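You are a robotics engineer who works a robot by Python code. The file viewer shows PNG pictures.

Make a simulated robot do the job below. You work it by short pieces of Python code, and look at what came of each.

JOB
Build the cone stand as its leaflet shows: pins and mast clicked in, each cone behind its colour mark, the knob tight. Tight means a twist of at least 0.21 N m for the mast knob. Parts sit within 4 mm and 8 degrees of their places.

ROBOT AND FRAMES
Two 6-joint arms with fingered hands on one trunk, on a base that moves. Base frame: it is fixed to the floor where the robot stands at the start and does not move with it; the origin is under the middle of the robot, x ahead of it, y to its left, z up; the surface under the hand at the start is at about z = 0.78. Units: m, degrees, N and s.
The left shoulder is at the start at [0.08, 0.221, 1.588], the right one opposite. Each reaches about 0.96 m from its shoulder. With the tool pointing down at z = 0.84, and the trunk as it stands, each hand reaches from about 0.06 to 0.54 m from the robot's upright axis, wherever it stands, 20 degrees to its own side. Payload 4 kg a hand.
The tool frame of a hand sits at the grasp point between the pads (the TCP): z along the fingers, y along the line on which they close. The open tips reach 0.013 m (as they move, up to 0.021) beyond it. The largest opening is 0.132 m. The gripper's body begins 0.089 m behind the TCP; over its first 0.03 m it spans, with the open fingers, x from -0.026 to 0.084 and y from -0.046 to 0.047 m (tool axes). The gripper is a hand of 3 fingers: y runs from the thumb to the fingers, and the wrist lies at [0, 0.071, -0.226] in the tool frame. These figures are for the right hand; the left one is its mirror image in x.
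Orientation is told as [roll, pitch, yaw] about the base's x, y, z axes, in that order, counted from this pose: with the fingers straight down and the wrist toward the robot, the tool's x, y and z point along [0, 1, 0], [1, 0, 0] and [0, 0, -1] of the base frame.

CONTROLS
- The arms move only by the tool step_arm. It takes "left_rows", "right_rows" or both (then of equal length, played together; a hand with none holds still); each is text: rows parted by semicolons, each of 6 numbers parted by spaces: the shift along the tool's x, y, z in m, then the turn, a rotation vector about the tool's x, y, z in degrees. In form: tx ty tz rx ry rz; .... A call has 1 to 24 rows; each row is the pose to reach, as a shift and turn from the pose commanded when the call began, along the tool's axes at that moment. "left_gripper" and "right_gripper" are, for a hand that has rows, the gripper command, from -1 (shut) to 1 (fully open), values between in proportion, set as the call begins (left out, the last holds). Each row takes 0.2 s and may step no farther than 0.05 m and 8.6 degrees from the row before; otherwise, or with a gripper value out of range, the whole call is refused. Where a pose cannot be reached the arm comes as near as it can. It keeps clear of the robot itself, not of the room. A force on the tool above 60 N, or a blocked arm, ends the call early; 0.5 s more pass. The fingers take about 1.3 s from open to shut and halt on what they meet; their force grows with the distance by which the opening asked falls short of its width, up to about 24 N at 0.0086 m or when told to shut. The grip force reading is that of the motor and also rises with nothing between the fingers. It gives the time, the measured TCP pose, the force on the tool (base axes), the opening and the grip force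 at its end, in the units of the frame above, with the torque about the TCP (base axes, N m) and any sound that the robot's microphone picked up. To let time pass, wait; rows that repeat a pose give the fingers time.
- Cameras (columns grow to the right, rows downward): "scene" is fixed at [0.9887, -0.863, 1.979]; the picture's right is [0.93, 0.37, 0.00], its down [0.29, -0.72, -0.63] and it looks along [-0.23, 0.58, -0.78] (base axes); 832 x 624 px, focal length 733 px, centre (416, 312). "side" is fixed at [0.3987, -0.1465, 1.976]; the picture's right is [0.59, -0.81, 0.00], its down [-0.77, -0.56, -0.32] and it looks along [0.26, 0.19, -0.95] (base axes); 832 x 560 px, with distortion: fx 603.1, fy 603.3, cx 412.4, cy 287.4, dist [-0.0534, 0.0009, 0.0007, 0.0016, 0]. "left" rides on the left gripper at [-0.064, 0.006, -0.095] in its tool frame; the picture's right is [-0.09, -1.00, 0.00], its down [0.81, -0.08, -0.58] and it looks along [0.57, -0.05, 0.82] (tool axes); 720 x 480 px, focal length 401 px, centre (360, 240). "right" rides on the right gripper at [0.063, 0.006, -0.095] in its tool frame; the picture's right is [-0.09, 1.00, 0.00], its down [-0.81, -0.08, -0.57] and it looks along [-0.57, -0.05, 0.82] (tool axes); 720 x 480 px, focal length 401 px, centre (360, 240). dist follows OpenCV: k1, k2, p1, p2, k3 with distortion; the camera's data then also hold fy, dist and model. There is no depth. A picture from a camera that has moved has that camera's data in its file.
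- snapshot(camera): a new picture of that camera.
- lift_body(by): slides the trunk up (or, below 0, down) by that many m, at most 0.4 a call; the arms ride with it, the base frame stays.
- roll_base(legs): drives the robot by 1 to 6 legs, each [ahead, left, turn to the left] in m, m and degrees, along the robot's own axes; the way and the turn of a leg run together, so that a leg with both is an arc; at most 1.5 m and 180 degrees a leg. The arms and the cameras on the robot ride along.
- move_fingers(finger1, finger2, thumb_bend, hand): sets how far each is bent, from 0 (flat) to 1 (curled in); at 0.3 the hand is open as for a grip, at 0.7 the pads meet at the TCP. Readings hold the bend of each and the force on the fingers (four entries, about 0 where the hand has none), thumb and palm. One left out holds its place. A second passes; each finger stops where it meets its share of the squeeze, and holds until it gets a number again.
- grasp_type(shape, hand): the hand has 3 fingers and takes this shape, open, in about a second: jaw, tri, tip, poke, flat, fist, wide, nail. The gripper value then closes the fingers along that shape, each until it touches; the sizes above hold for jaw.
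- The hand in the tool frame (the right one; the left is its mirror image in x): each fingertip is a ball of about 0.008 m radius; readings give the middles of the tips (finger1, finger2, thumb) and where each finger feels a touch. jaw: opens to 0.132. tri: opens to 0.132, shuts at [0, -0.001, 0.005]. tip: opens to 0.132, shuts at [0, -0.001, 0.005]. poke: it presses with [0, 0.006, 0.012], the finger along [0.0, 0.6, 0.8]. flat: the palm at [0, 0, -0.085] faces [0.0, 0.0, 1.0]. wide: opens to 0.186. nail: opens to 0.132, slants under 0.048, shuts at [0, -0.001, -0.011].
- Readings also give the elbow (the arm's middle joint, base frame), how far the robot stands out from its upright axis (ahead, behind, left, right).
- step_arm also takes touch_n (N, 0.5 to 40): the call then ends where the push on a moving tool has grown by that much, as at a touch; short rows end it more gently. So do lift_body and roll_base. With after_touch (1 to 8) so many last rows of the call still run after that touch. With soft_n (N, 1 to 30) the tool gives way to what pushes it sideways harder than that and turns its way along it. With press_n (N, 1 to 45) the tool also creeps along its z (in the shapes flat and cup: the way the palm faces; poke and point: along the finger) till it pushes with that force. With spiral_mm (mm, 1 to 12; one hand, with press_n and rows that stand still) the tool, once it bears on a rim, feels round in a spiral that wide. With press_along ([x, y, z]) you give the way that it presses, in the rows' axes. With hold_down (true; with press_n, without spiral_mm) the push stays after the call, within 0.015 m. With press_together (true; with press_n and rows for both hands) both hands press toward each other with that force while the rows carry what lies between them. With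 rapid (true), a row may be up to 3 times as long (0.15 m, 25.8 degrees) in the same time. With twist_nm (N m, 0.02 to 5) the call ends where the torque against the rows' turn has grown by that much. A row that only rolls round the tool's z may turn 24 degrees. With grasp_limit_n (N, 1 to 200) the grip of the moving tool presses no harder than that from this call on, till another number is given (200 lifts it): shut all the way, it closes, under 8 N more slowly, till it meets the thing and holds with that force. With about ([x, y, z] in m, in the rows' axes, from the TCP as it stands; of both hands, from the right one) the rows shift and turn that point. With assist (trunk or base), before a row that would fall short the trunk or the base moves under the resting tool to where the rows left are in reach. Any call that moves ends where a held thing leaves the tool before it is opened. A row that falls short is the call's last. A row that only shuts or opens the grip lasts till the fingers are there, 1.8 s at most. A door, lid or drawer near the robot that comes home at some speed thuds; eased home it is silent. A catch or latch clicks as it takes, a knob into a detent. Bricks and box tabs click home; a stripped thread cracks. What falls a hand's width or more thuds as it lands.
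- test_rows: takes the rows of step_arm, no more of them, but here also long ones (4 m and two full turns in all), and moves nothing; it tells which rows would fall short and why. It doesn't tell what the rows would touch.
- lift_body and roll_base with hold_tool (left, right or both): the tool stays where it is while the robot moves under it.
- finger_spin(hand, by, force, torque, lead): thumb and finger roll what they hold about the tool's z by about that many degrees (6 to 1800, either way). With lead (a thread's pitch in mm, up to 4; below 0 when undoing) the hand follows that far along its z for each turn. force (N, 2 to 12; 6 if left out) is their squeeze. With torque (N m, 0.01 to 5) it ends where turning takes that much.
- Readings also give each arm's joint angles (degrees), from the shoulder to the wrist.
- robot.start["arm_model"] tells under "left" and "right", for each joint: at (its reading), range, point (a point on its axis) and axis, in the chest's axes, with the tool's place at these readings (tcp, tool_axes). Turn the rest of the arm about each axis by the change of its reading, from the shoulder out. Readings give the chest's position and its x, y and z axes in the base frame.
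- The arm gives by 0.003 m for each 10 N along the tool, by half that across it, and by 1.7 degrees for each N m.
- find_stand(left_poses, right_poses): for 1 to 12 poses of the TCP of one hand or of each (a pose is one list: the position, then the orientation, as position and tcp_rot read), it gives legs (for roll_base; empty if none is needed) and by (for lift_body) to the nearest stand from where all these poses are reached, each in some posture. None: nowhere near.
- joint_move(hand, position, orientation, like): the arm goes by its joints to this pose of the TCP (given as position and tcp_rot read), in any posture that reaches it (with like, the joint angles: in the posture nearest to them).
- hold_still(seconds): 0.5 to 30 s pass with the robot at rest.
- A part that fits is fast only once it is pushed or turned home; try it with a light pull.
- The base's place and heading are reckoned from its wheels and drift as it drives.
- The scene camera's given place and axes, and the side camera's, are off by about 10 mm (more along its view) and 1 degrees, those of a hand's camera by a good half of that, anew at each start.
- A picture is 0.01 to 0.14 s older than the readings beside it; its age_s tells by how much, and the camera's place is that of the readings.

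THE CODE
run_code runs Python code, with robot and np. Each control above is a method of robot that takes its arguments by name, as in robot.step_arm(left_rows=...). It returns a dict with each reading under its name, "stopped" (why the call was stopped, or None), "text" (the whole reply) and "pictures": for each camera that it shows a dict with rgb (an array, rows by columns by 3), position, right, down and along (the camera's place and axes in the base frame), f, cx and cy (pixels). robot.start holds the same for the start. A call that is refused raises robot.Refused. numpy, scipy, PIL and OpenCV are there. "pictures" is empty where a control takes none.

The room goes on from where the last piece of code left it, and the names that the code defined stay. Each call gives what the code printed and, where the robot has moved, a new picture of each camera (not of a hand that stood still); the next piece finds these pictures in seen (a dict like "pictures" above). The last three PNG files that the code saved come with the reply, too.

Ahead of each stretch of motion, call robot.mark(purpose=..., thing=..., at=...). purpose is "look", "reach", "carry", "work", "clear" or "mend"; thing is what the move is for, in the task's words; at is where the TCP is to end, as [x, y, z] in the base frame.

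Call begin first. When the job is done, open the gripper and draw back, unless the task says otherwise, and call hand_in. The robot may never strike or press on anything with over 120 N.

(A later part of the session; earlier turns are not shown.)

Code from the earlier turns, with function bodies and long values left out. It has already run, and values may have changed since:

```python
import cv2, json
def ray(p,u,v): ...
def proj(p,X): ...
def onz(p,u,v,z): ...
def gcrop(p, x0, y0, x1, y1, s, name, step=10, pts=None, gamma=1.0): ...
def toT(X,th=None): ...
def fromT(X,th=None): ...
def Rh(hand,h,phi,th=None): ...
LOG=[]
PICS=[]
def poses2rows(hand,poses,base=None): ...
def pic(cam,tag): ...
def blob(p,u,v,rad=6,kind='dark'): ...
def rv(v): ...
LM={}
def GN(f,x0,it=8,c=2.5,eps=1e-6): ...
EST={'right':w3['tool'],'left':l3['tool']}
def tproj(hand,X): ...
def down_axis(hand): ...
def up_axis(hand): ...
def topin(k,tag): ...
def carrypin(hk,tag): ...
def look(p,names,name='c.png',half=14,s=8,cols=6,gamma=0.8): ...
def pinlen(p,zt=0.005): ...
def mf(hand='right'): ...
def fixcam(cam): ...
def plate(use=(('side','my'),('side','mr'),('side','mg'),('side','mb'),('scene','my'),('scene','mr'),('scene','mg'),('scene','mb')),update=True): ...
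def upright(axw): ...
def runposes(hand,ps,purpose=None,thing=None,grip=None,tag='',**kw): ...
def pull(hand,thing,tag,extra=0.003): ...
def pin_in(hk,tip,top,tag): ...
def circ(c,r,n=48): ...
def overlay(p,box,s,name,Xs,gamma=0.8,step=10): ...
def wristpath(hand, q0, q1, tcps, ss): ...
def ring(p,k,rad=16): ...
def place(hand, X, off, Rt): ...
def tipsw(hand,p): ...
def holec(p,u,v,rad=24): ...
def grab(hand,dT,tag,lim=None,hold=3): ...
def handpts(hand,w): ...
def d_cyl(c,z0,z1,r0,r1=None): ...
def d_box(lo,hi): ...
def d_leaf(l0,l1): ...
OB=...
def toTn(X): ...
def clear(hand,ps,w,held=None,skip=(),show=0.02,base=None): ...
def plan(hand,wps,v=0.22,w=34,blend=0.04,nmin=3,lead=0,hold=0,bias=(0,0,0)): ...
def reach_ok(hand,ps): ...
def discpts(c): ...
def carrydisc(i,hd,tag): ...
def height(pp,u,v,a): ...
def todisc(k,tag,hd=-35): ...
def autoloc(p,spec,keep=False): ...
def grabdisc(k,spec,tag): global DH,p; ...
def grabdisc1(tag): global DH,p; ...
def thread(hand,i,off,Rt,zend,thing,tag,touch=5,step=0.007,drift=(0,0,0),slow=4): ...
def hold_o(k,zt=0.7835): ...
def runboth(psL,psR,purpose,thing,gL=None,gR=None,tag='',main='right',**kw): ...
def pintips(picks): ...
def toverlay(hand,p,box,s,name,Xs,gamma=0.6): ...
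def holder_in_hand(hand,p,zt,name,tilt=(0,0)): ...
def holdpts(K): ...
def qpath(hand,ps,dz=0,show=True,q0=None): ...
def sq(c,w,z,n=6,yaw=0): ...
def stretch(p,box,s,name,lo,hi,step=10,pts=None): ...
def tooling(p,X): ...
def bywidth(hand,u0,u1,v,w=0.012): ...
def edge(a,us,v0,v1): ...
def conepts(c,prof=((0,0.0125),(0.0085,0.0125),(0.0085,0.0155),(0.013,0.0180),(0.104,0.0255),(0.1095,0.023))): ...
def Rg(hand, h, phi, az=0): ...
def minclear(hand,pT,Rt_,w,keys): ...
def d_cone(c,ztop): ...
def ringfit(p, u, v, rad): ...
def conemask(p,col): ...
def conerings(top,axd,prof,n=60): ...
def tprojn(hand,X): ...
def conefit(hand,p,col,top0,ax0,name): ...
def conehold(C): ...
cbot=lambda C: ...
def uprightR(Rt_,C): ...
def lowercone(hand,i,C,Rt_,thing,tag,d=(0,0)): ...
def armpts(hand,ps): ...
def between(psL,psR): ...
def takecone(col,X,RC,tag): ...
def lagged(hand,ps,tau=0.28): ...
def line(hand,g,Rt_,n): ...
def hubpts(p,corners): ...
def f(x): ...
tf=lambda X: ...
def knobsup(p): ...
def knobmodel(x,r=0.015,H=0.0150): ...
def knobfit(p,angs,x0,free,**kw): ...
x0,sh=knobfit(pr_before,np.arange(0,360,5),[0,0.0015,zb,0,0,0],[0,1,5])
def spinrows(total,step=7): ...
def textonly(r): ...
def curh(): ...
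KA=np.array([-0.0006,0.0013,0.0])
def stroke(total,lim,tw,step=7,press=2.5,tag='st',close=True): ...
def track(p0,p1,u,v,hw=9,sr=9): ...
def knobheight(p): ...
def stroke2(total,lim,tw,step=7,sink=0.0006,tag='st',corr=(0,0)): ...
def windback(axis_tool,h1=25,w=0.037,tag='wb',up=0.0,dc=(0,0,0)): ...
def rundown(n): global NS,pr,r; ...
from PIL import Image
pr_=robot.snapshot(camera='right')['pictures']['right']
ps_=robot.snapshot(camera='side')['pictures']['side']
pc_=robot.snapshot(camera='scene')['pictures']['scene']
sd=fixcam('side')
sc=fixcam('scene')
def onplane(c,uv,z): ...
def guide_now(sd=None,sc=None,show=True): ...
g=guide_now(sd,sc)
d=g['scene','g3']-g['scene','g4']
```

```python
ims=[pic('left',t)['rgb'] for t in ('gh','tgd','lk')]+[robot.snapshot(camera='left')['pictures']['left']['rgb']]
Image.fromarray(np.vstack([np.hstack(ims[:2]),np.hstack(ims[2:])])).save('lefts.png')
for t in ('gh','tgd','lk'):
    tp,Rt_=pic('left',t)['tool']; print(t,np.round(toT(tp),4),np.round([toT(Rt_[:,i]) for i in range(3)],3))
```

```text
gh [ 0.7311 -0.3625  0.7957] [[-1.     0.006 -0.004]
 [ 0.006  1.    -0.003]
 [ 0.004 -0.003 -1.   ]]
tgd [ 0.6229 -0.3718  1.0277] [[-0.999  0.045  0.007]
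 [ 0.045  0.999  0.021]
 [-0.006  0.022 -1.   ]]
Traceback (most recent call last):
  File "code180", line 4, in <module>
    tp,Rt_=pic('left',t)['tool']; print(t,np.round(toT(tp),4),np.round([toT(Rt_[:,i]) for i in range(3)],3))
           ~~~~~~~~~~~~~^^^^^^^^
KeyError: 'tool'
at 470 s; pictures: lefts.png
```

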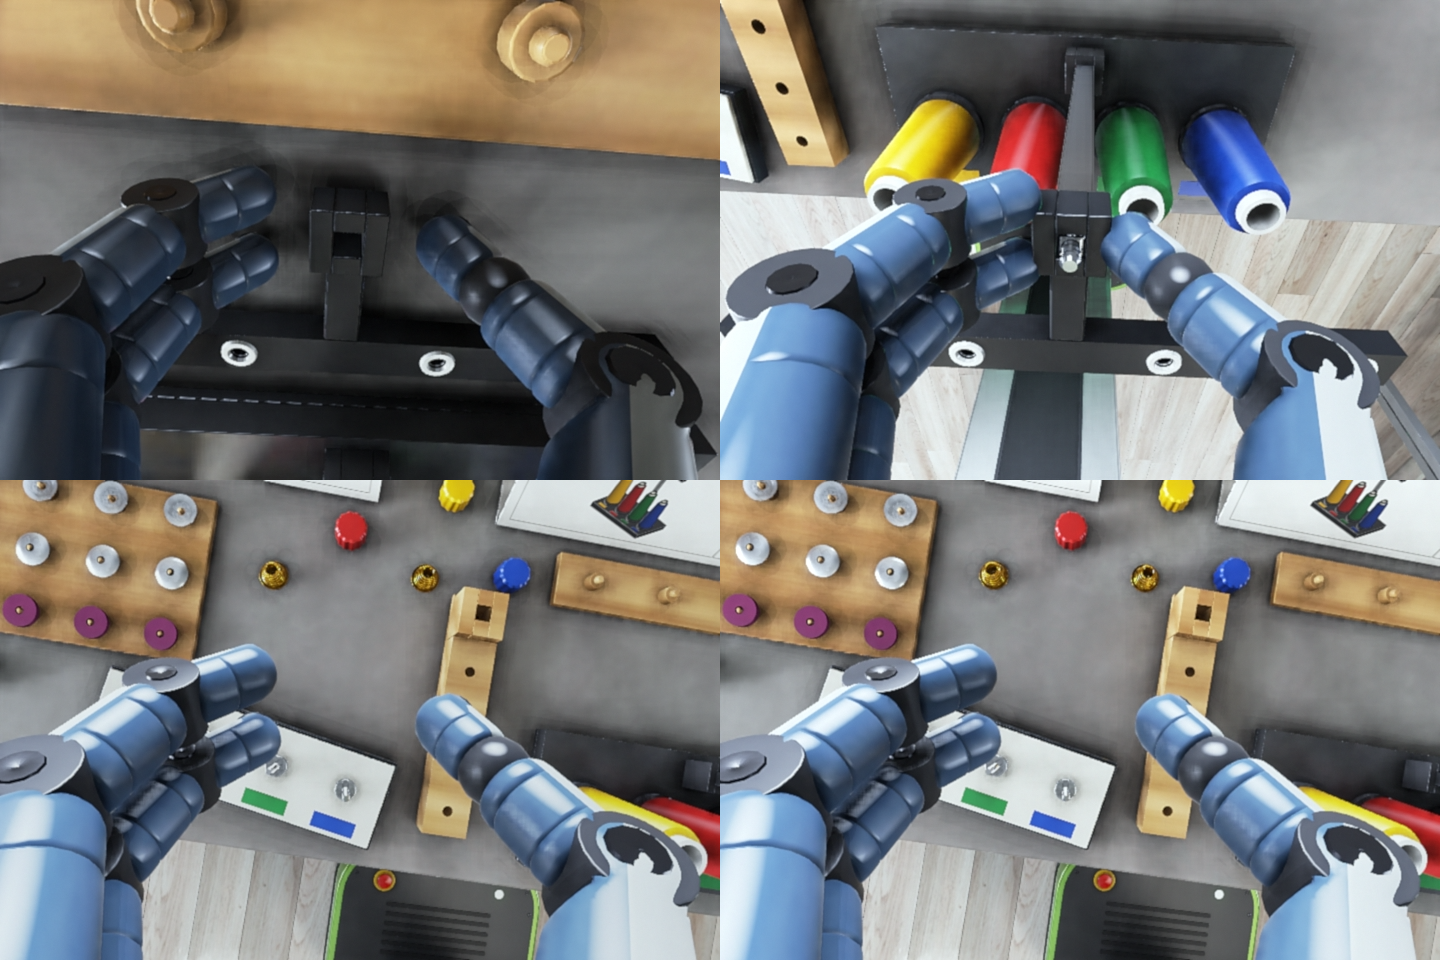

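```python
ims=[]
for t in ('st2','st7','st10','st13'):
    p=pic('right',t); ims.append(np.array(gcrop(p,310,110,410,190,7,None,gamma=0.5)))
Image.fromarray(np.vstack([np.hstack(ims[:2]),np.hstack(ims[2:])])).save('gap_st.png')
ims=[]
for t in ('wb0','wb7','wb10','wb13'):
    p=pic('right',t); ims.append(np.array(gcrop(p,310,110,410,190,7,None,gamma=0.5)))
Image.fromarray(np.vstack([np.hstack(ims[:2]),np.hstack(ims[2:])])).save('gap_wb.png')
for tag,r_ in LOG[-28:]:
    print(tag,r_['clock'],np.round(toT(r_['right_position']),4),r_['right_force'],r_['right_wrist_torque'],r_['right_opening'],r_['right_finger forces'],r_.get('right_touch'))
```

```text
sp0 336.1 [ 0.624  -0.3719  1.0448] [-0.6, 1.6, 2.3] [-0.03, 0.03, 0.05] 0.0239 [7.4, 8.0, 0.0, 0.0, 14.6, 0.0] [[0.0093, 0.0136, 0.0041], [-0.0077, 0.0146, 0.0034], [-0.0009, -0.0129, 0.0027]]
sp1 369.4 [ 0.6227 -0.3714  1.0441] [-1.0, -0.4, -0.2] [-0.01, 0.04, -0.01] 0.0315 [0.0, 0.0, 0.0, 0.0, 0.1, 0.1] None
wb 371.8 [ 0.6208 -0.3695  1.0447] [-0.6, 0.2, -1.0] [0.03, -0.02, -0.04] 0.0362 [0.0, 0.0, 0.1, 0.0, 0.0, 0.0] None
st1 376.5 [ 0.6227 -0.3726  1.043 ] [2.8, 1.1, 2.7] [0.01, -0.01, 0.05] 0.023 [6.5, 4.3, 0.0, 0.0, 9.9, 0.0] [[0.0088, 0.0142, 0.005], [-0.0082, 0.0152, 0.0055], [-0.0005, -0.0134, 0.0035]]
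wb0 380.2 [ 0.6209 -0.3712  1.0442] [0.2, 0.5, -0.3] [-0.02, 0.01, -0.03] 0.0369 [0.1, 0.1, 0.0, 0.0, 0.1, 0.1] None
st2 384.2 [ 0.6224 -0.372   1.0445] [0.5, 1.9, 0.6] [0.01, 0.04, 0.05] 0.023 [4.8, 4.6, 0.0, 0.1, 9.9, 0.0] [[0.0086, 0.0135, 0.0045], [-0.0095, 0.0127, 0.0049], [-0.0002, -0.0133, 0.0036]]
wb1 387.9 [ 0.6191 -0.3704  1.0436] [0.0, 0.2, -0.3] [0.02, 0.02, -0.01] 0.0369 [0.0, 0.0, 0.0, 0.1, 0.0, 0.1] None
st3 391.5 [ 0.6232 -0.3718  1.0432] [0.0, -0.5, -0.8] [-0.01, 0.01, 0.05] 0.023 [3.3, 3.9, 0.0, 0.1, 5.7, 0.0] [[0.0075, 0.0141, 0.0048], [-0.0087, 0.0158, 0.0057], [-0.0012, -0.0132, 0.0044]]
wb2 395.1 [ 0.6217 -0.3699  1.0454] [0.0, 0.1, -0.2] [-0.03, -0.02, -0.01] 0.0369 [0.1, 0.0, 0.0, 0.0, 0.0, 0.1] None
st4 398.9 [ 0.6243 -0.3716  1.0429] [-0.7, 2.5, 0.3] [0.02, 0.01, 0.05] 0.0224 [4.7, 4.9, 0.1, 0.0, 10.1, 0.0] [[0.009, 0.0133, 0.005], [-0.0095, 0.0127, 0.0047], [0.0009, -0.0129, 0.0036]]
wb5 402.6 [ 0.6216 -0.3705  1.043 ] [-0.2, 0.5, 0.0] [0.0, 0.01, 0.0] 0.0372 [0.1, 0.0, 0.1, 0.0, 0.0, 0.0] None
st5 407.0 [ 0.6223 -0.3715  1.0415] [-1.0, 4.1, -0.8] [-0.02, 0.05, 0.03] 0.0236 [3.2, 5.7, 0.0, 0.1, 10.7, 0.0] [[0.0084, 0.0143, 0.0053], [-0.0083, 0.0126, 0.0048], [0.0005, -0.0147, 0.0028]]
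wb6 411.6 [ 0.6199 -0.3725  1.0433] [0.8, 0.1, 0.4] [0.02, 0.01, -0.03] 0.0366 [0.0, 0.0, 0.0, 0.0, 0.1, 0.0] None
st6 415.6 [ 0.6226 -0.3715  1.0427] [-1.6, 1.6, 0.5] [-0.02, 0.0, 0.07] 0.023 [5.2, 4.9, 0.1, 0.0, 9.8, 0.0] [[0.0087, 0.0124, 0.0046], [-0.008, 0.0133, 0.0051], [-0.001, -0.0132, 0.0041]]
wb7 419.2 [ 0.6194 -0.371   1.0421] [0.3, 0.6, 0.0] [0.02, 0.01, -0.02] 0.0374 [0.1, 0.0, 0.1, 0.0, 0.0, 0.1] None
st7 423.6 [ 0.6237 -0.3719  1.0425] [-1.3, 2.3, -0.4] [0.02, 0.01, 0.04] 0.0219 [4.1, 5.2, 0.1, 0.1, 10.0, 0.0] [[0.0078, 0.013, 0.0044], [-0.0089, 0.0129, 0.0055], [-0.0001, -0.0128, 0.0047]]
wb8 427.2 [ 0.6215 -0.3715  1.042 ] [-0.9, -0.7, -0.5] [-0.02, -0.02, 0.01] 0.0355 [0.1, 0.0, 0.0, 0.0, 0.0, 0.0] None
st8 431.4 [ 0.6229 -0.3731  1.0411] [0.5, 2.8, -0.1] [0.0, 0.01, 0.02] 0.0222 [4.8, 4.5, 0.0, 0.1, 9.8, 0.0] [[0.0079, 0.0144, 0.0053], [-0.0086, 0.0129, 0.0047], [-0.0006, -0.0142, 0.0046]]
wb9 434.9 [ 0.6212 -0.3706  1.0415] [0.8, -0.7, 0.8] [-0.01, -0.01, 0.0] 0.0368 [0.0, 0.1, 0.0, 0.0, 0.0, 0.0] None
st9 439.1 [ 0.622  -0.3718  1.0415] [1.5, 0.8, 0.5] [-0.01, 0.02, 0.04] 0.0223 [4.9, 4.4, 0.0, 0.0, 10.5, 0.0] [[0.0094, 0.0131, 0.0052], [-0.0091, 0.0133, 0.0053], [0.0001, -0.0127, 0.0035]]
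wb10 442.8 [ 0.6196 -0.3712  1.0417] [-0.1, -0.6, -0.1] [-0.03, 0.01, 0.0] 0.0365 [0.1, 0.0, 0.0, 0.1, 0.1, 0.0] None
st10 447.2 [ 0.6228 -0.3714  1.0418] [-1.5, 2.8, -0.1] [0.03, -0.02, 0.02] 0.0226 [4.8, 5.2, 0.1, 0.0, 10.5, 0.1] [[0.0081, 0.0141, 0.0052], [-0.0078, 0.0131, 0.0049], [0.0021, -0.0146, 0.0044]]
wb11 450.9 [ 0.6206 -0.37    1.0419] [0.1, -0.6, 0.0] [-0.03, 0.0, 0.01] 0.0372 [0.1, 0.0, 0.0, 0.0, 0.0, 0.0] None
st11 454.9 [ 0.6219 -0.3711  1.0406] [1.7, 3.1, -0.2] [0.02, -0.04, 0.04] 0.0228 [4.8, 3.4, 0.1, 0.0, 10.5, 0.1] [[0.0091, 0.0124, 0.0041], [-0.0086, 0.0128, 0.0055], [-0.0006, -0.0139, 0.0039]]
wb12 458.6 [ 0.6211 -0.3711  1.0416] [0.9, 0.1, 0.9] [0.01, -0.01, 0.03] 0.0372 [0.0, 0.0, 0.0, 0.0, 0.0, 0.0] None
st12 462.8 [ 0.6221 -0.3716  1.0419] [0.0, 1.8, 1.9] [0.0, 0.0, 0.03] 0.0217 [4.8, 4.3, 0.1, 0.1, 10.0, 0.1] [[0.0079, 0.0134, 0.0052], [-0.0092, 0.0124, 0.0053], [0.0008, -0.013, 0.0033]]
wb13 466.4 [ 0.6206 -0.3712  1.0403] [-0.3, 0.3, 0.6] [0.0, -0.02, 0.01] 0.0362 [0.1, 0.1, 0.0, 0.0, 0.1, 0.0] None
st13 470.4 [ 0.6226 -0.3727  1.0409] [0.6, 2.2, 0.7] [-0.04, -0.01, 0.02] 0.0234 [5.7, 4.1, 0.0, 0.0, 9.2, 0.0] [[0.0089, 0.0144, 0.0054], [-0.0078, 0.0139, 0.0053], [-0.0009, -0.0127, 0.0041]]
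at 470 s; pictures: gap_st.png, gap_wb.png
```

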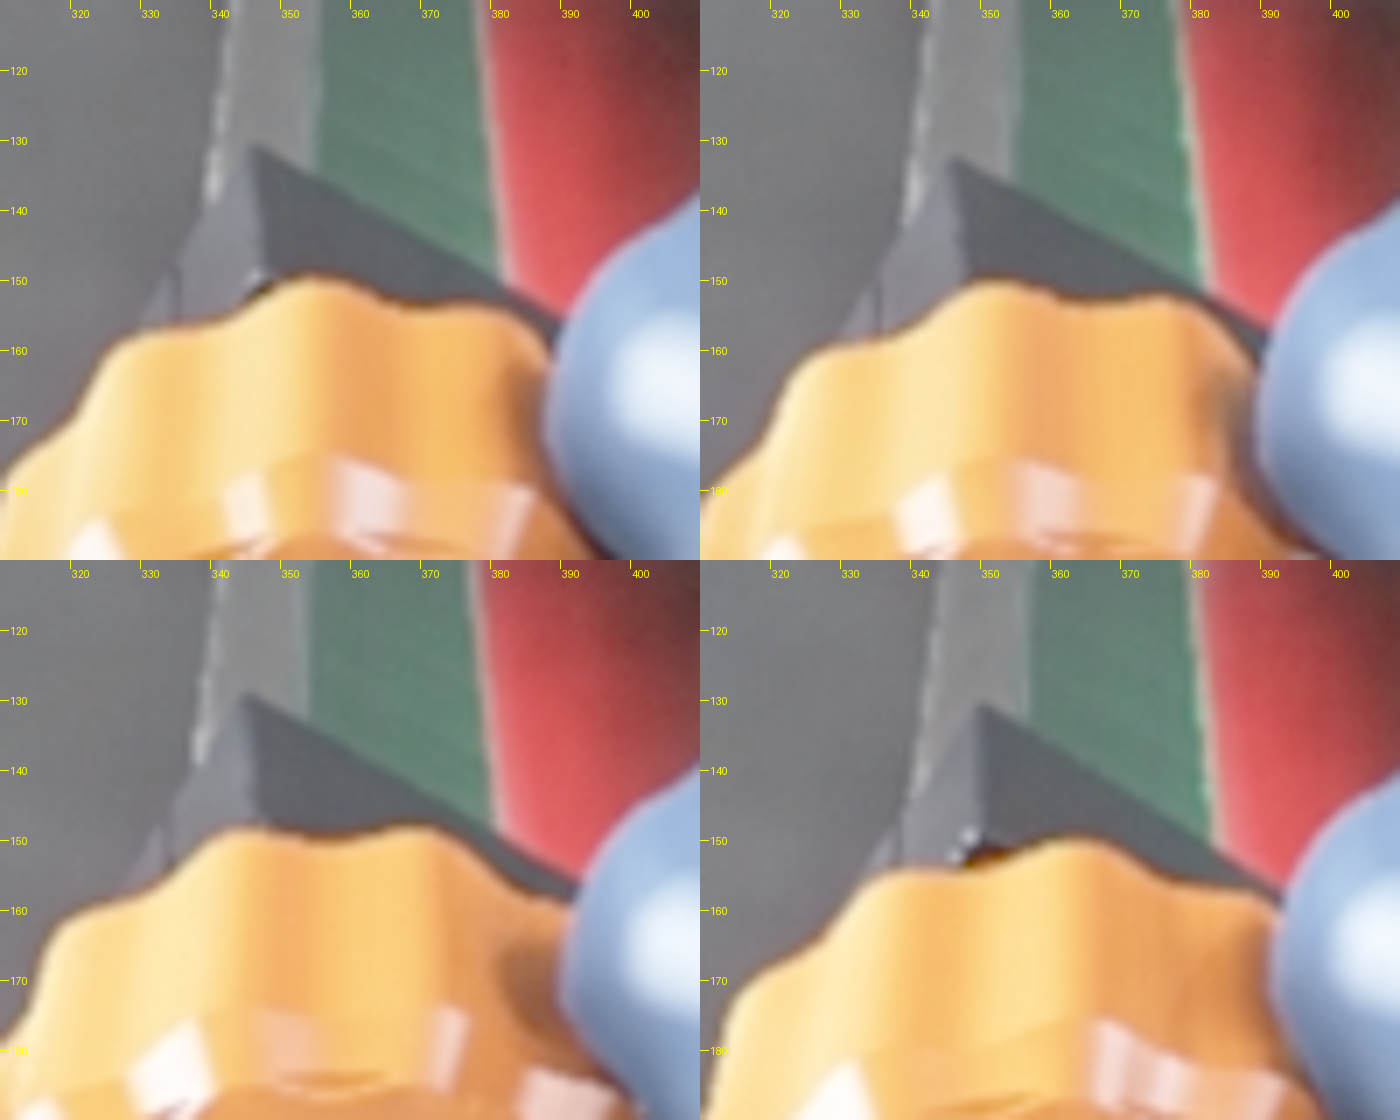

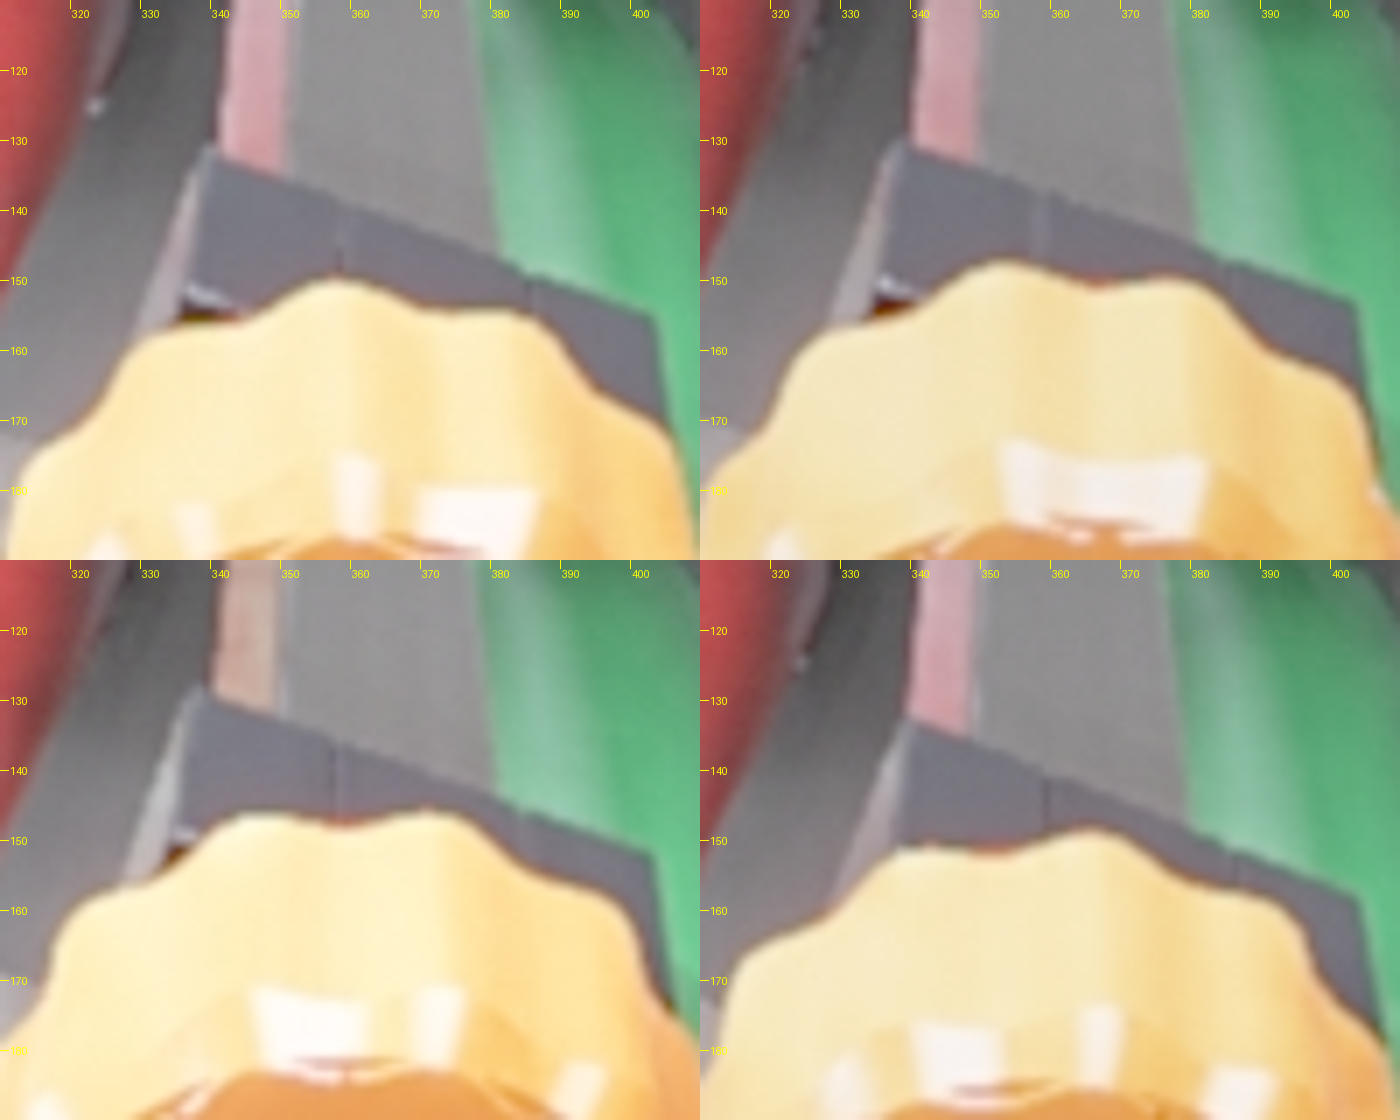

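```python
gcrop(pic('right','wb0'),0,0,720,480,2,'a.png',step=40)
gcrop(pic('right','wb13'),0,0,720,480,2,'b.png',step=40)
print({k:v for k,v in pic('right','wb0')['cal'].items() if k!='rgb'})
```

```text
{'position': array([ 0.7465, -0.1484,  1.1346]), 'right': array([ 0.5941, -0.8044,  0.0046]), 'down': array([-0.6624, -0.486 ,  0.5701]), 'along': array([-0.4563, -0.3417, -0.8216]), 'f': 400.6, 'cx': 360.0, 'cy': 240.0, 'age_s': 0.031, 'cam': 'right', 'tag': 'wb0', 'tcp': array([ 0.7002, -0.1819,  1.0442]), 'Rt': array([[ 0.7466,  0.6652,  0.0099],
       [ 0.6653, -0.7466, -0.0006],
       [ 0.007 ,  0.007 , -1.    ]]), 'tips': array([[ 0.0121,  0.0264,  0.0054],
       [-0.0115,  0.0264,  0.0054],
       [ 0.0006, -0.0285,  0.0031]]), 'tool': (array([ 0.7002, -0.1812,  1.0448]), array([[ 0.7477,  0.664 ,  0.0075],
       [ 0.664 , -0.7477, -0.0004],
       [ 0.0053,  0.0053, -1.    ]]))}
at 470 s; pictures: a.png, b.png
```

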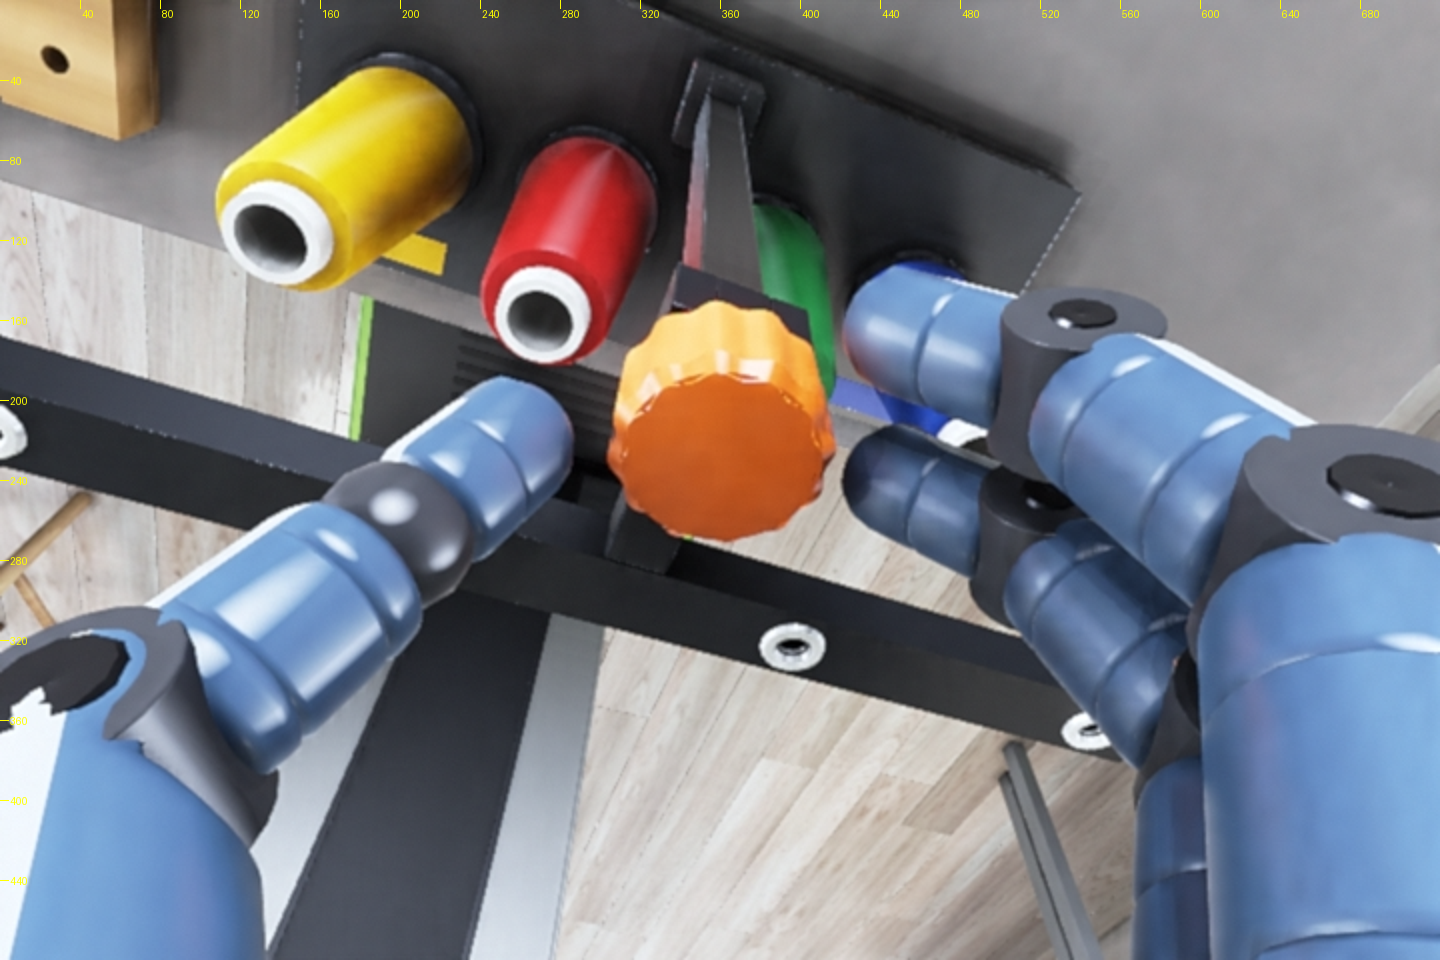

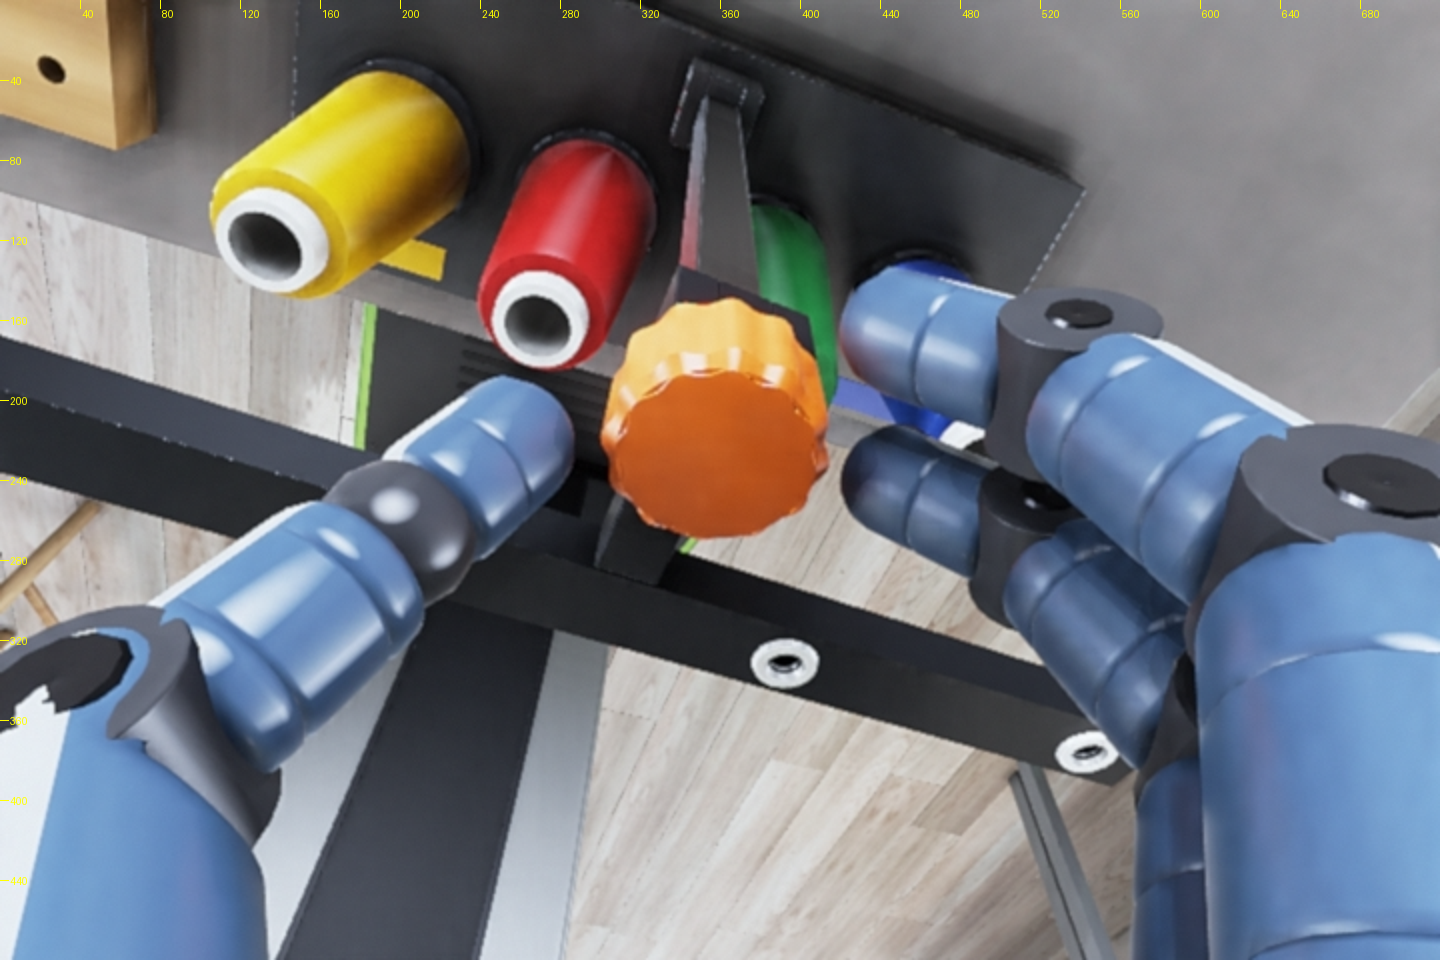

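```python
import io,contextlib
ref=pic('right','wb0'); c0=ref['cal']
F=[(27,30,.815,9),(60,66,.815,10),(138,116,.9165,30),(271,157,.9165,26),(218,130,.803,10),(360,42,.812,20),(534,97,.8026,12),(196,36,.81,14),(296,72,.81,14),
   (440,400,0,20),(380,400,0,22),(330,360,0,20),(470,430,0,20),(120,185,0,14),(80,135,0,18),(30,130,0,14),(400,450,0,18),(340,440,0,18)]
def trk(p0,p1,u,v,hw,sr=11):
    g=lambda p:cv2.resize(np.pad(p['rgb'].astype(np.float32).mean(2),40,mode='edge'),None,fx=4,fy=4,interpolation=cv2.INTER_CUBIC)
    key=(id(p0),id(p1))
    if trk.key!=key: trk.key=key; trk.a,trk.b=g(p0),g(p1)
    a,b=trk.a,trk.b; U,V=u+40,v+40
    t=a[(V-hw)*4:(V+hw)*4,(U-hw)*4:(U+hw)*4]; w=b[(V-hw-sr)*4:(V+hw+sr)*4,(U-hw-sr)*4:(U+hw+sr)*4]
    m=cv2.matchTemplate(w,t,cv2.TM_CCOEFF_NORMED); j,i=np.unravel_index(m.argmax(),m.shape)
    def sub(a_,b_,c_): return 0.5*(a_-c_)/(a_-2*b_+c_)
    di=sub(*m[j,i-1:i+2]) if 0<i<m.shape[1]-1 else 0; dj=sub(*m[j-1:j+2,i]) if 0<j<m.shape[0]-1 else 0
    return np.array([u+(i+di)/4-sr,v+(j+dj)/4-sr]),m.max()
trk.key=None
XF=[onz(c0,u,v,z) for u,v,z,h in F]
def movecam(c,x):
    q=dict(c); q['position']=c['position']+x[:3]; M=rv(x[3:]); q['right'],q['down'],q['along']=M@c['right'],M@c['down'],M@c['along']; return q
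def regwb(p):
    ob=[trk(ref,p,u,v,h) for u,v,z,h in F]; ok=[i for i,o in enumerate(ob) if o[1]>0.6]
    s=GN(lambda x:np.concatenate([(proj(movecam(c0,x),XF[i])-ob[i][0])/0.2 for i in ok]),np.zeros(6),c=1.5)
    return movecam(c0,s.x),s,len(ok)
def knobpix(p):
    q_=dict(p); a=p['rgb'].copy(); a[:143]=0; a[:165,:312]=0; q_['rgb']=a
    with contextlib.redirect_stdout(io.StringIO()): x,_=knobfit(q_,np.r_[np.arange(-40,200,5),np.arange(240,320,5)],[-0.001,0.001,0.0151,0,0,0],[0,1,2,5],r=sh[0],H=sh[1])
    return tprojn('right',np.array([x[:3]]))[0],x
AX=None
def report(p,t=''):
    global AX
    c,s,n=regwb(p); uv,x=knobpix(p)
    if AX is None: AX=onz(c0,*uv,1.030); 
    def onaxis(uv,A):
        o,d=ray(c,*uv); e=(A-c0['position'])*[1,1,0]; e/=np.linalg.norm(e); X=o+d*((A-o)@e)/(d@e); return X[2],np.cross(e,X-A)[2]
    kz,kl=onaxis(uv,AX)
    hA=onz(c0,341,131,1.0145); hz=onaxis(trk(ref,p,341,131,9)[0],hA)
    e=blob(p,*blob(p,396,326,22,'ring'),22,'ring'); E=toT(onz(c,*e,1.025))
    print(t,'n',n,'rms %.2f'%(0.2*np.sqrt((s.fun**2).mean())),'cam dz %.2f'%(s.x[2]*1000),'knob z %.4f side %.1f'%(kz,kl*1000),'ztool %.1f -> %.4f'%(x[2]*1000,c0['position'][2]+s.x[2]-0.0898-x[2]),'hub z %.4f side %.1f'%(hz[0],hz[1]*1000),'g3',np.round(E[:2],4))
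for t in ('wb0','wb1','wb2','wb5','wb6','wb7','wb8','wb9','wb10','wb11','wb12','wb13'):
    report(pic('right',t),t)
```

```text
wb0 n 18 rms 0.00 cam dz -0.00 knob z 1.0300 side 0.0 ztool 12.1 -> 1.0327 hub z 1.0145 side 0.0 g3 [ 0.567  -0.4066]
wb1 n 18 rms 0.79 cam dz 0.59 knob z 1.0295 side -0.1 ztool 13.0 -> 1.0323 hub z 1.0144 side 0.3 g3 [ 0.5662 -0.4067]
wb2 n 18 rms 0.42 cam dz -1.11 knob z 1.0295 side -0.1 ztool 12.5 -> 1.0312 hub z 1.0144 side 0.3 g3 [ 0.5669 -0.4066]
wb5 n 18 rms 0.26 cam dz -1.10 knob z 1.0294 side -0.1 ztool 12.4 -> 1.0313 hub z 1.0144 side 0.5 g3 [ 0.5665 -0.4068]
wb6 n 18 rms 0.16 cam dz -0.96 knob z 1.0292 side -0.1 ztool 12.7 -> 1.0311 hub z 1.0146 side 0.4 g3 [ 0.5666 -0.4068]
wb7 n 18 rms 0.24 cam dz -1.99 knob z 1.0290 side -0.1 ztool 11.9 -> 1.0309 hub z 1.0147 side -0.0 g3 [ 0.5669 -0.4064]
wb8 n 18 rms 0.24 cam dz -1.64 knob z 1.0285 side -0.1 ztool 12.0 -> 1.0311 hub z 1.0144 side 0.5 g3 [ 0.5678 -0.4065]
wb9 n 18 rms 0.36 cam dz -2.52 knob z 1.0284 side -0.1 ztool 11.7 -> 1.0306 hub z 1.0144 side 0.4 g3 [ 0.5676 -0.4064]
wb10 n 18 rms 0.18 cam dz -2.09 knob z 1.0284 side -0.1 ztool 12.3 -> 1.0304 hub z 1.0147 side 0.2 g3 [ 0.5669 -0.4065]
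wb11 n 18 rms 0.34 cam dz -2.79 knob z 1.0281 side -0.1 ztool 11.9 -> 1.0301 hub z 1.0144 side 0.3 g3 [ 0.5669 -0.4059]
wb12 n 18 rms 0.29 cam dz -2.24 knob z 1.0278 side -0.0 ztool 12.5 -> 1.0300 hub z 1.0139 side 0.1 g3 [ 0.5663 -0.4056]
wb13 n 18 rms 0.19 cam dz -2.77 knob z 1.0275 side -0.1 ztool 11.7 -> 1.0303 hub z 1.0137 side 0.6 g3 [ 0.5666 -0.4051]
at 470 s; pictures: none, as the robot has not moved
```

```python
p=pic('right','st13')
gcrop(p,280,290,480,440,6,'a.png',gamma=0.6)
import textwrap
print(np.round([toT(EST['left'][1][:,i]) for i in range(3)],3), toT(EST['left'][0]))
print(np.round([toT(Rh('left',0,35)[:,i]) for i in range(3)],3))
```

```text
[[-0.814 -0.074 -0.577]
 [-0.086  0.996 -0.006]
 [ 0.575  0.045 -0.817]] [ 0.6201 -0.0372  1.0474]
[[-0.819 -0.    -0.574]
 [-0.     1.     0.   ]
 [ 0.574  0.    -0.819]]
at 470 s; pictures: a.png
```

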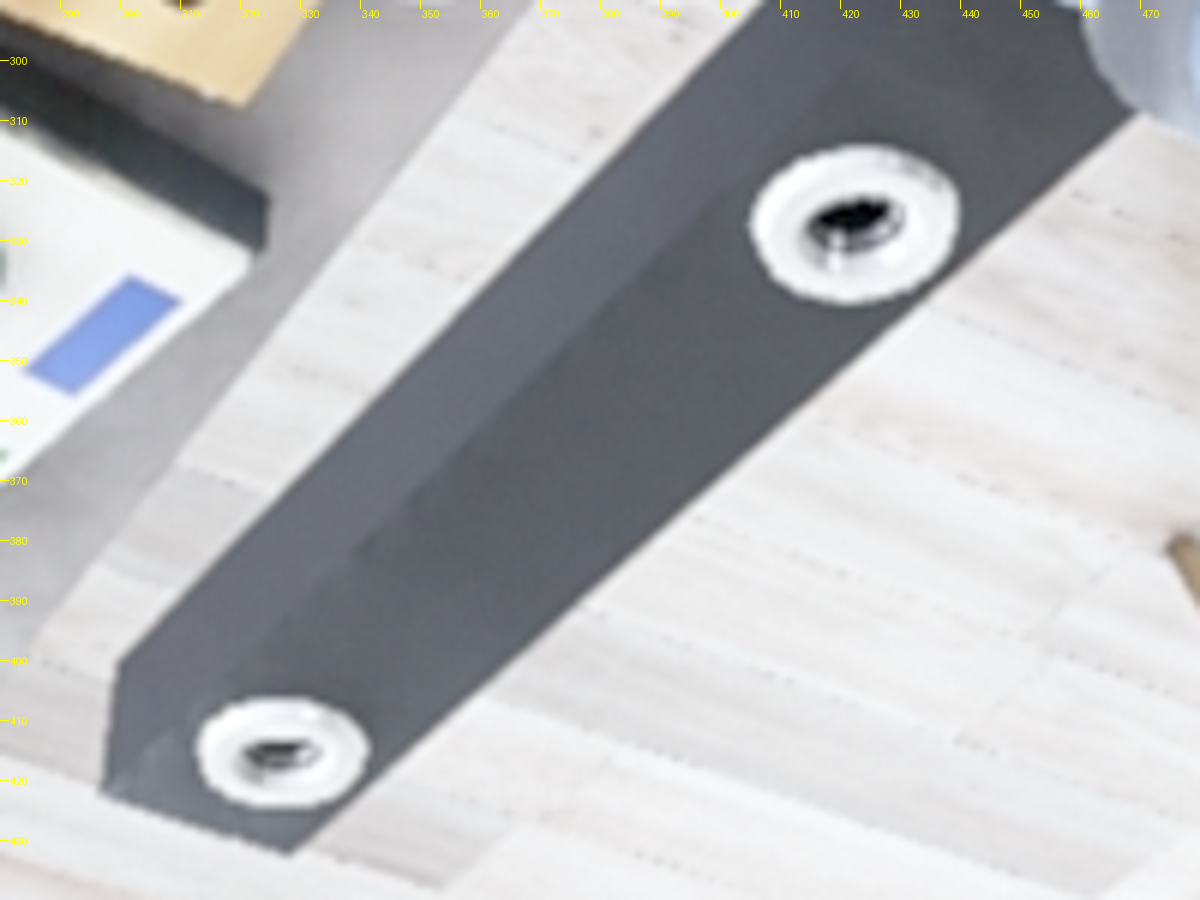

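```python
c=pic('right','st13')['cal']
for z in (1.0225,1.0235,1.025):
    A=[toT(onz(c,*uv,z)) for uv in [(297,422),(328.5,432.5),(327,415.3),(422.5,327.3)]]
    print(z,np.round(A,4),'width',np.linalg.norm(A[0]-A[1]),'spacing',np.linalg.norm(A[2]-A[3]))
o,d=ray(c,300,400); o,d=toT(o),toT(d); A0=toT(onz(c,297,422,1.0235)); s_=((A0-o)[:2]@d[:2])/(d[:2]@d[:2]); print('bottom corner',o+d*s_)
# thumb stop
RL=Rh('left',0,25)
thumb=np.array([0.0002,-0.0289,0.0035])
def tcp_for(thT): return toT(fromT(thT)-RL@thumb)
BW=0.016
stopT=np.array([0.5695+BW/2+0.008,-0.266,1.0185])
preT=stopT+[0.016,0,0]
psL=plan('left',[(tcp_for(preT+[0.012,0.01,0.006]),RL),(tcp_for(preT),RL)],v=0.16,blend=0.02)
psL=psL+[(fromT(tcp_for(preT+(stopT-preT)*s)),RL) for s in (0.3,0.55,0.8,1.0)]
print(len(psL)); clear('left',psL,0.04,show=0.05); print(reach_ok('left',psL))
def wbposes(h1=25,z=1.0425):
    tp,Rt_=EST['right']; c=tp+Rt_@np.array([KA[0],KA[1],0]); h0=curh(); n=int(np.ceil((h1-h0)/8.2)); ps=[(tp,Rt_)]
    tilt=upright(-Rt_[:,2])*0.7; up=z-tp[2]
    for s in np.arange(1,n+1)/n:
        R_=rv([0,0,np.radians((h1-h0)*s)])@rv(tilt*s)@Rt_; ps.append((c-R_@KA+[0,0,up*min(1,2*s)],R_))
    return ps
psR=wbposes(); psR=psR+[psR[-1]]*(len(psL)-len(psR))
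between(psL,psR); between([psL[-1]]*len(psR),psR)
print(robot.test_rows(left_rows=poses2rows('left',psL,EST['left']),right_rows=poses2rows('right',psR,EST['right']))['text'])
qpath('left',psL[-1:])
```

```text
1.0225 [[ 0.5863 -0.2479  1.0225]
 [ 0.5689 -0.2473  1.0225]
 [ 0.5763 -0.2603  1.0225]
 [ 0.5716 -0.3327  1.0225]] width 0.01736960216265334 spacing 0.07246045364852638
1.0235 [[ 0.5868 -0.2495  1.0235]
 [ 0.5696 -0.2489  1.0235]
 [ 0.577  -0.2619  1.0235]
 [ 0.5724 -0.3335  1.0235]] width 0.017208351367954934 spacing 0.07178776663902385
1.025 [[ 0.5877 -0.2519  1.025 ]
 [ 0.5708 -0.2514  1.025 ]
 [ 0.578  -0.2641  1.025 ]
 [ 0.5734 -0.3347  1.025 ]] width 0.016966475175907044 spacing 0.07077873612477018
bottom corner [ 0.5869 -0.2495  1.0118]
13
clearance mm (row): {'guide': (np.float64(-7.1), np.float64(13.0))}
True
arm gap mm [220, 195, 165, 132, 100, 70, 44, 28, 24, 24, 24, 26, 28]
arm gap mm [75, 79, 74, 67, 61, 54, 48, 42, 36, 31, 28, 28, 28]
every row is in reach
left fingertips at the last pose, as now bent (base frame): [[0.632, -0.033, 1.023], [0.612, -0.039, 1.012], [0.637, -0.091, 1.018]]
right fingertips at the last pose, as now bent (base frame): [[0.721, -0.188, 1.037], [0.703, -0.204, 1.039], [0.687, -0.167, 1.039]]
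1 [ 0.584 -0.237  1.022] [-13. -13. 113.  37. -72.  90.] 0.0
at 470 s; pictures: scene, side
```

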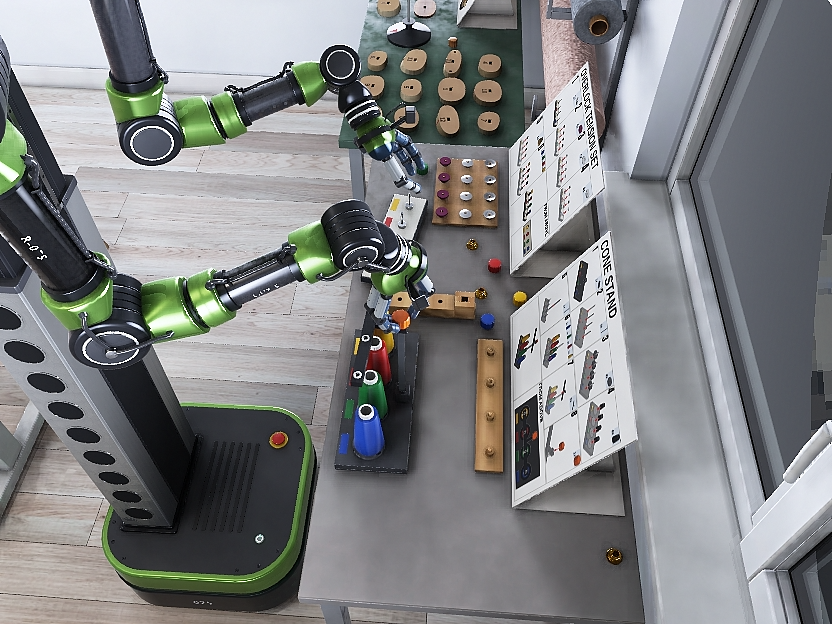

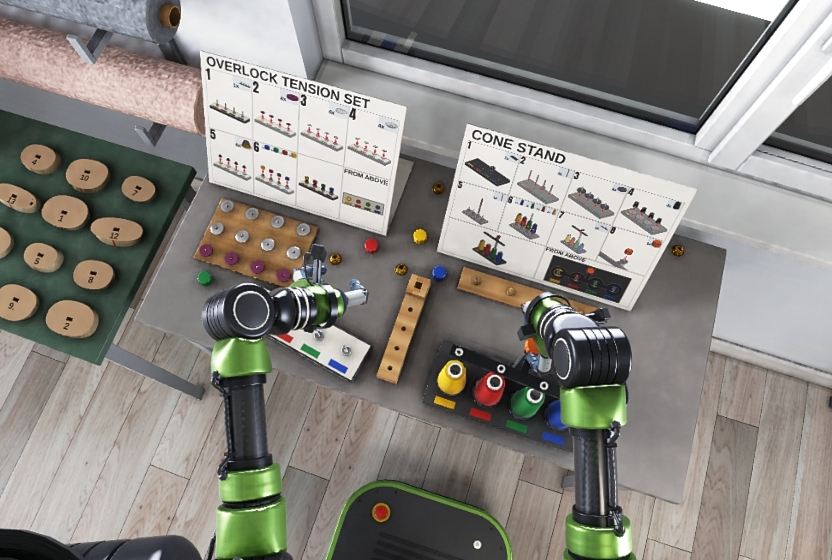

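```python
W=0.032; thumb=np.array([0.0002,-(W/2+0.0089),0.0035]); BW=0.017
OB['guide']=d_box([0.5865,-0.2495,1.0235],[0.5695,-0.49,1.0118][::1]) if False else d_box([0.5695,-0.49,1.0118],[0.5868,-0.2495,1.0235])
for h,phi in ((90,25),(80,25),(70,25),(90,35)):
    RL=Rh('left',h,phi)
    stopT=np.array([0.5695+BW/2+0.008,-0.268,1.018])
    preT=stopT+[0.0155,0,0]
    psL=plan('left',[(tcp_for(preT+[0.0,0.05,0.012]),RL),(tcp_for(preT),RL)],v=0.2,w=38,blend=0.03)
    psL=psL+[(fromT(tcp_for(preT+(stopT-preT)*s)),RL) for s in (0.3,0.55,0.8,1.0)]
    print(h,phi,len(psL),np.round([toT(RL[:,i]) for i in range(3)],2)); clear('left',psL[:-4],W,show=0.05)
    psR=wbposes(); psR=psR+[psR[-1]]*(len(psL)-len(psR))
    between([psL[-1]]*len(psR),psR)
    try: print(robot.test_rows(left_rows=poses2rows('left',psL,EST['left']),right_rows=poses2rows('right',psR,EST['right']))['text'])
    except Exception as e: print(e)
    qpath('left',psL[-1:])
```

```text
90 25 21 [[ 0.   -0.91 -0.42]
 [-1.   -0.    0.  ]
 [-0.    0.42 -0.91]]
clearance mm (row): {'guide': (np.float64(5.8), np.float64(16.5))}
arm gap mm [-37, -29, -22, -16, -12, -9, -6, -3, -3, -8, -11, -11, -11, -11, -11, -11, -11, -11, -11, -11, -11]
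left hand would fall short: row 11, 12, 13, 14, 15, 16, 17, 18, 19, 20, 21 (row 11: joint 6 at its end (1 is at the shoulder); short by 0.013 m and 6.0 degrees; the last pose is in reach with the trunk moved by -0.1 m; with assist the robot looks for a place from which the rows are in reach)
left fingertips at the last pose, as now bent (base frame): [[0.584, -0.096, 1.022], [0.59, -0.117, 1.011], [0.642, -0.091, 1.018]]
right fingertips at the last pose, as now bent (base frame): [[0.721, -0.188, 1.037], [0.703, -0.204, 1.039], [0.687, -0.167, 1.039]]
1 [ 0.561 -0.269  1.021] [-28.  -3. 109. -13. -73. 172.] 0.1134
80 25 19 [[-0.16 -0.89 -0.42]
 [-0.98  0.17  0.  ]
 [ 0.07  0.42 -0.91]]
clearance mm (row): {'guide': (np.float64(5.9), np.float64(14.2))}
arm gap mm [-16, -8, -1, 2, 7, 11, 10, 4, 0, -3, -4, -4, -4, -4, -4, -4, -4, -4, -4]
left hand would fall short: row 10, 11, 12, 13, 14, 15, 16, 17, 18, 19 (row 10: joint 6 at its end (1 is at the shoulder); short by 0.005 m and 2.0 degrees; another posture of the arm reaches the last pose; with assist the robot looks for a place from which the rows are in reach)
left fingertips at the last pose, as now bent (base frame): [[0.584, -0.087, 1.022], [0.586, -0.108, 1.011], [0.642, -0.092, 1.018]]
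right fingertips at the last pose, as now bent (base frame): [[0.721, -0.188, 1.037], [0.703, -0.204, 1.039], [0.687, -0.167, 1.039]]
1 [ 0.561 -0.265  1.021] [-30.  -5. 110. -14. -70. 172.] 0.0829
70 25 17 [[-0.31 -0.85 -0.42]
 [-0.94  0.34  0.  ]
 [ 0.14  0.4  -0.91]]
clearance mm (row): {'guide': (np.float64(5.6), np.float64(13.0))}
arm gap mm [6, 14, 19, 24, 23, 18, 12, 7, 2, -1, -2, -2, -2, -2, -2, -2, -2]
left hand would fall short: row 10, 11, 12, 13, 14, 15, 16, 17 (row 10: joint 6 at its end (1 is at the shoulder); short by 0.014 m and 5.0 degrees; another posture of the arm reaches the last pose; with assist the robot looks for a place from which the rows are in reach)
left fingertips at the last pose, as now bent (base frame): [[0.586, -0.077, 1.022], [0.584, -0.099, 1.011], [0.642, -0.092, 1.018]]
right fingertips at the last pose, as now bent (base frame): [[0.721, -0.188, 1.037], [0.703, -0.204, 1.039], [0.687, -0.167, 1.039]]
1 [ 0.562 -0.261  1.021] [-32.  -7. 110. -16. -66. 172.] 0.0528
90 35 21 [[ 0.   -0.82 -0.57]
 [-1.   -0.    0.  ]
 [-0.    0.57 -0.82]]
clearance mm (row): {'guide': (np.float64(5.8), np.float64(16.0))}
arm gap mm [-49, -46, -43, -40, -36, -32, -29, -27, -28, -29, -30, -30, -30, -30, -30, -30, -30, -30, -30, -30, -30]
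left hand would fall short: row 11, 12, 13, 14, 15, 16, 17, 18, 19, 20, 21 (row 11: joint 6 at its end (1 is at the shoulder); short by 0.018 m and 8.0 degrees; the last pose is in reach with the trunk moved by -0.2 m; with assist the robot looks for a place from which the rows are in reach)
left fingertips at the last pose, as now bent (base frame): [[0.584, -0.097, 1.024], [0.589, -0.115, 1.009], [0.642, -0.091, 1.018]]
right fingertips at the last pose, as now bent (base frame): [[0.721, -0.188, 1.037], [0.703, -0.204, 1.039], [0.687, -0.167, 1.039]]
1 [ 0.561 -0.27   1.021] [-35.   1. 104. -25. -79. 172.] 0.1178
at 470 s; pictures: scene, side
```

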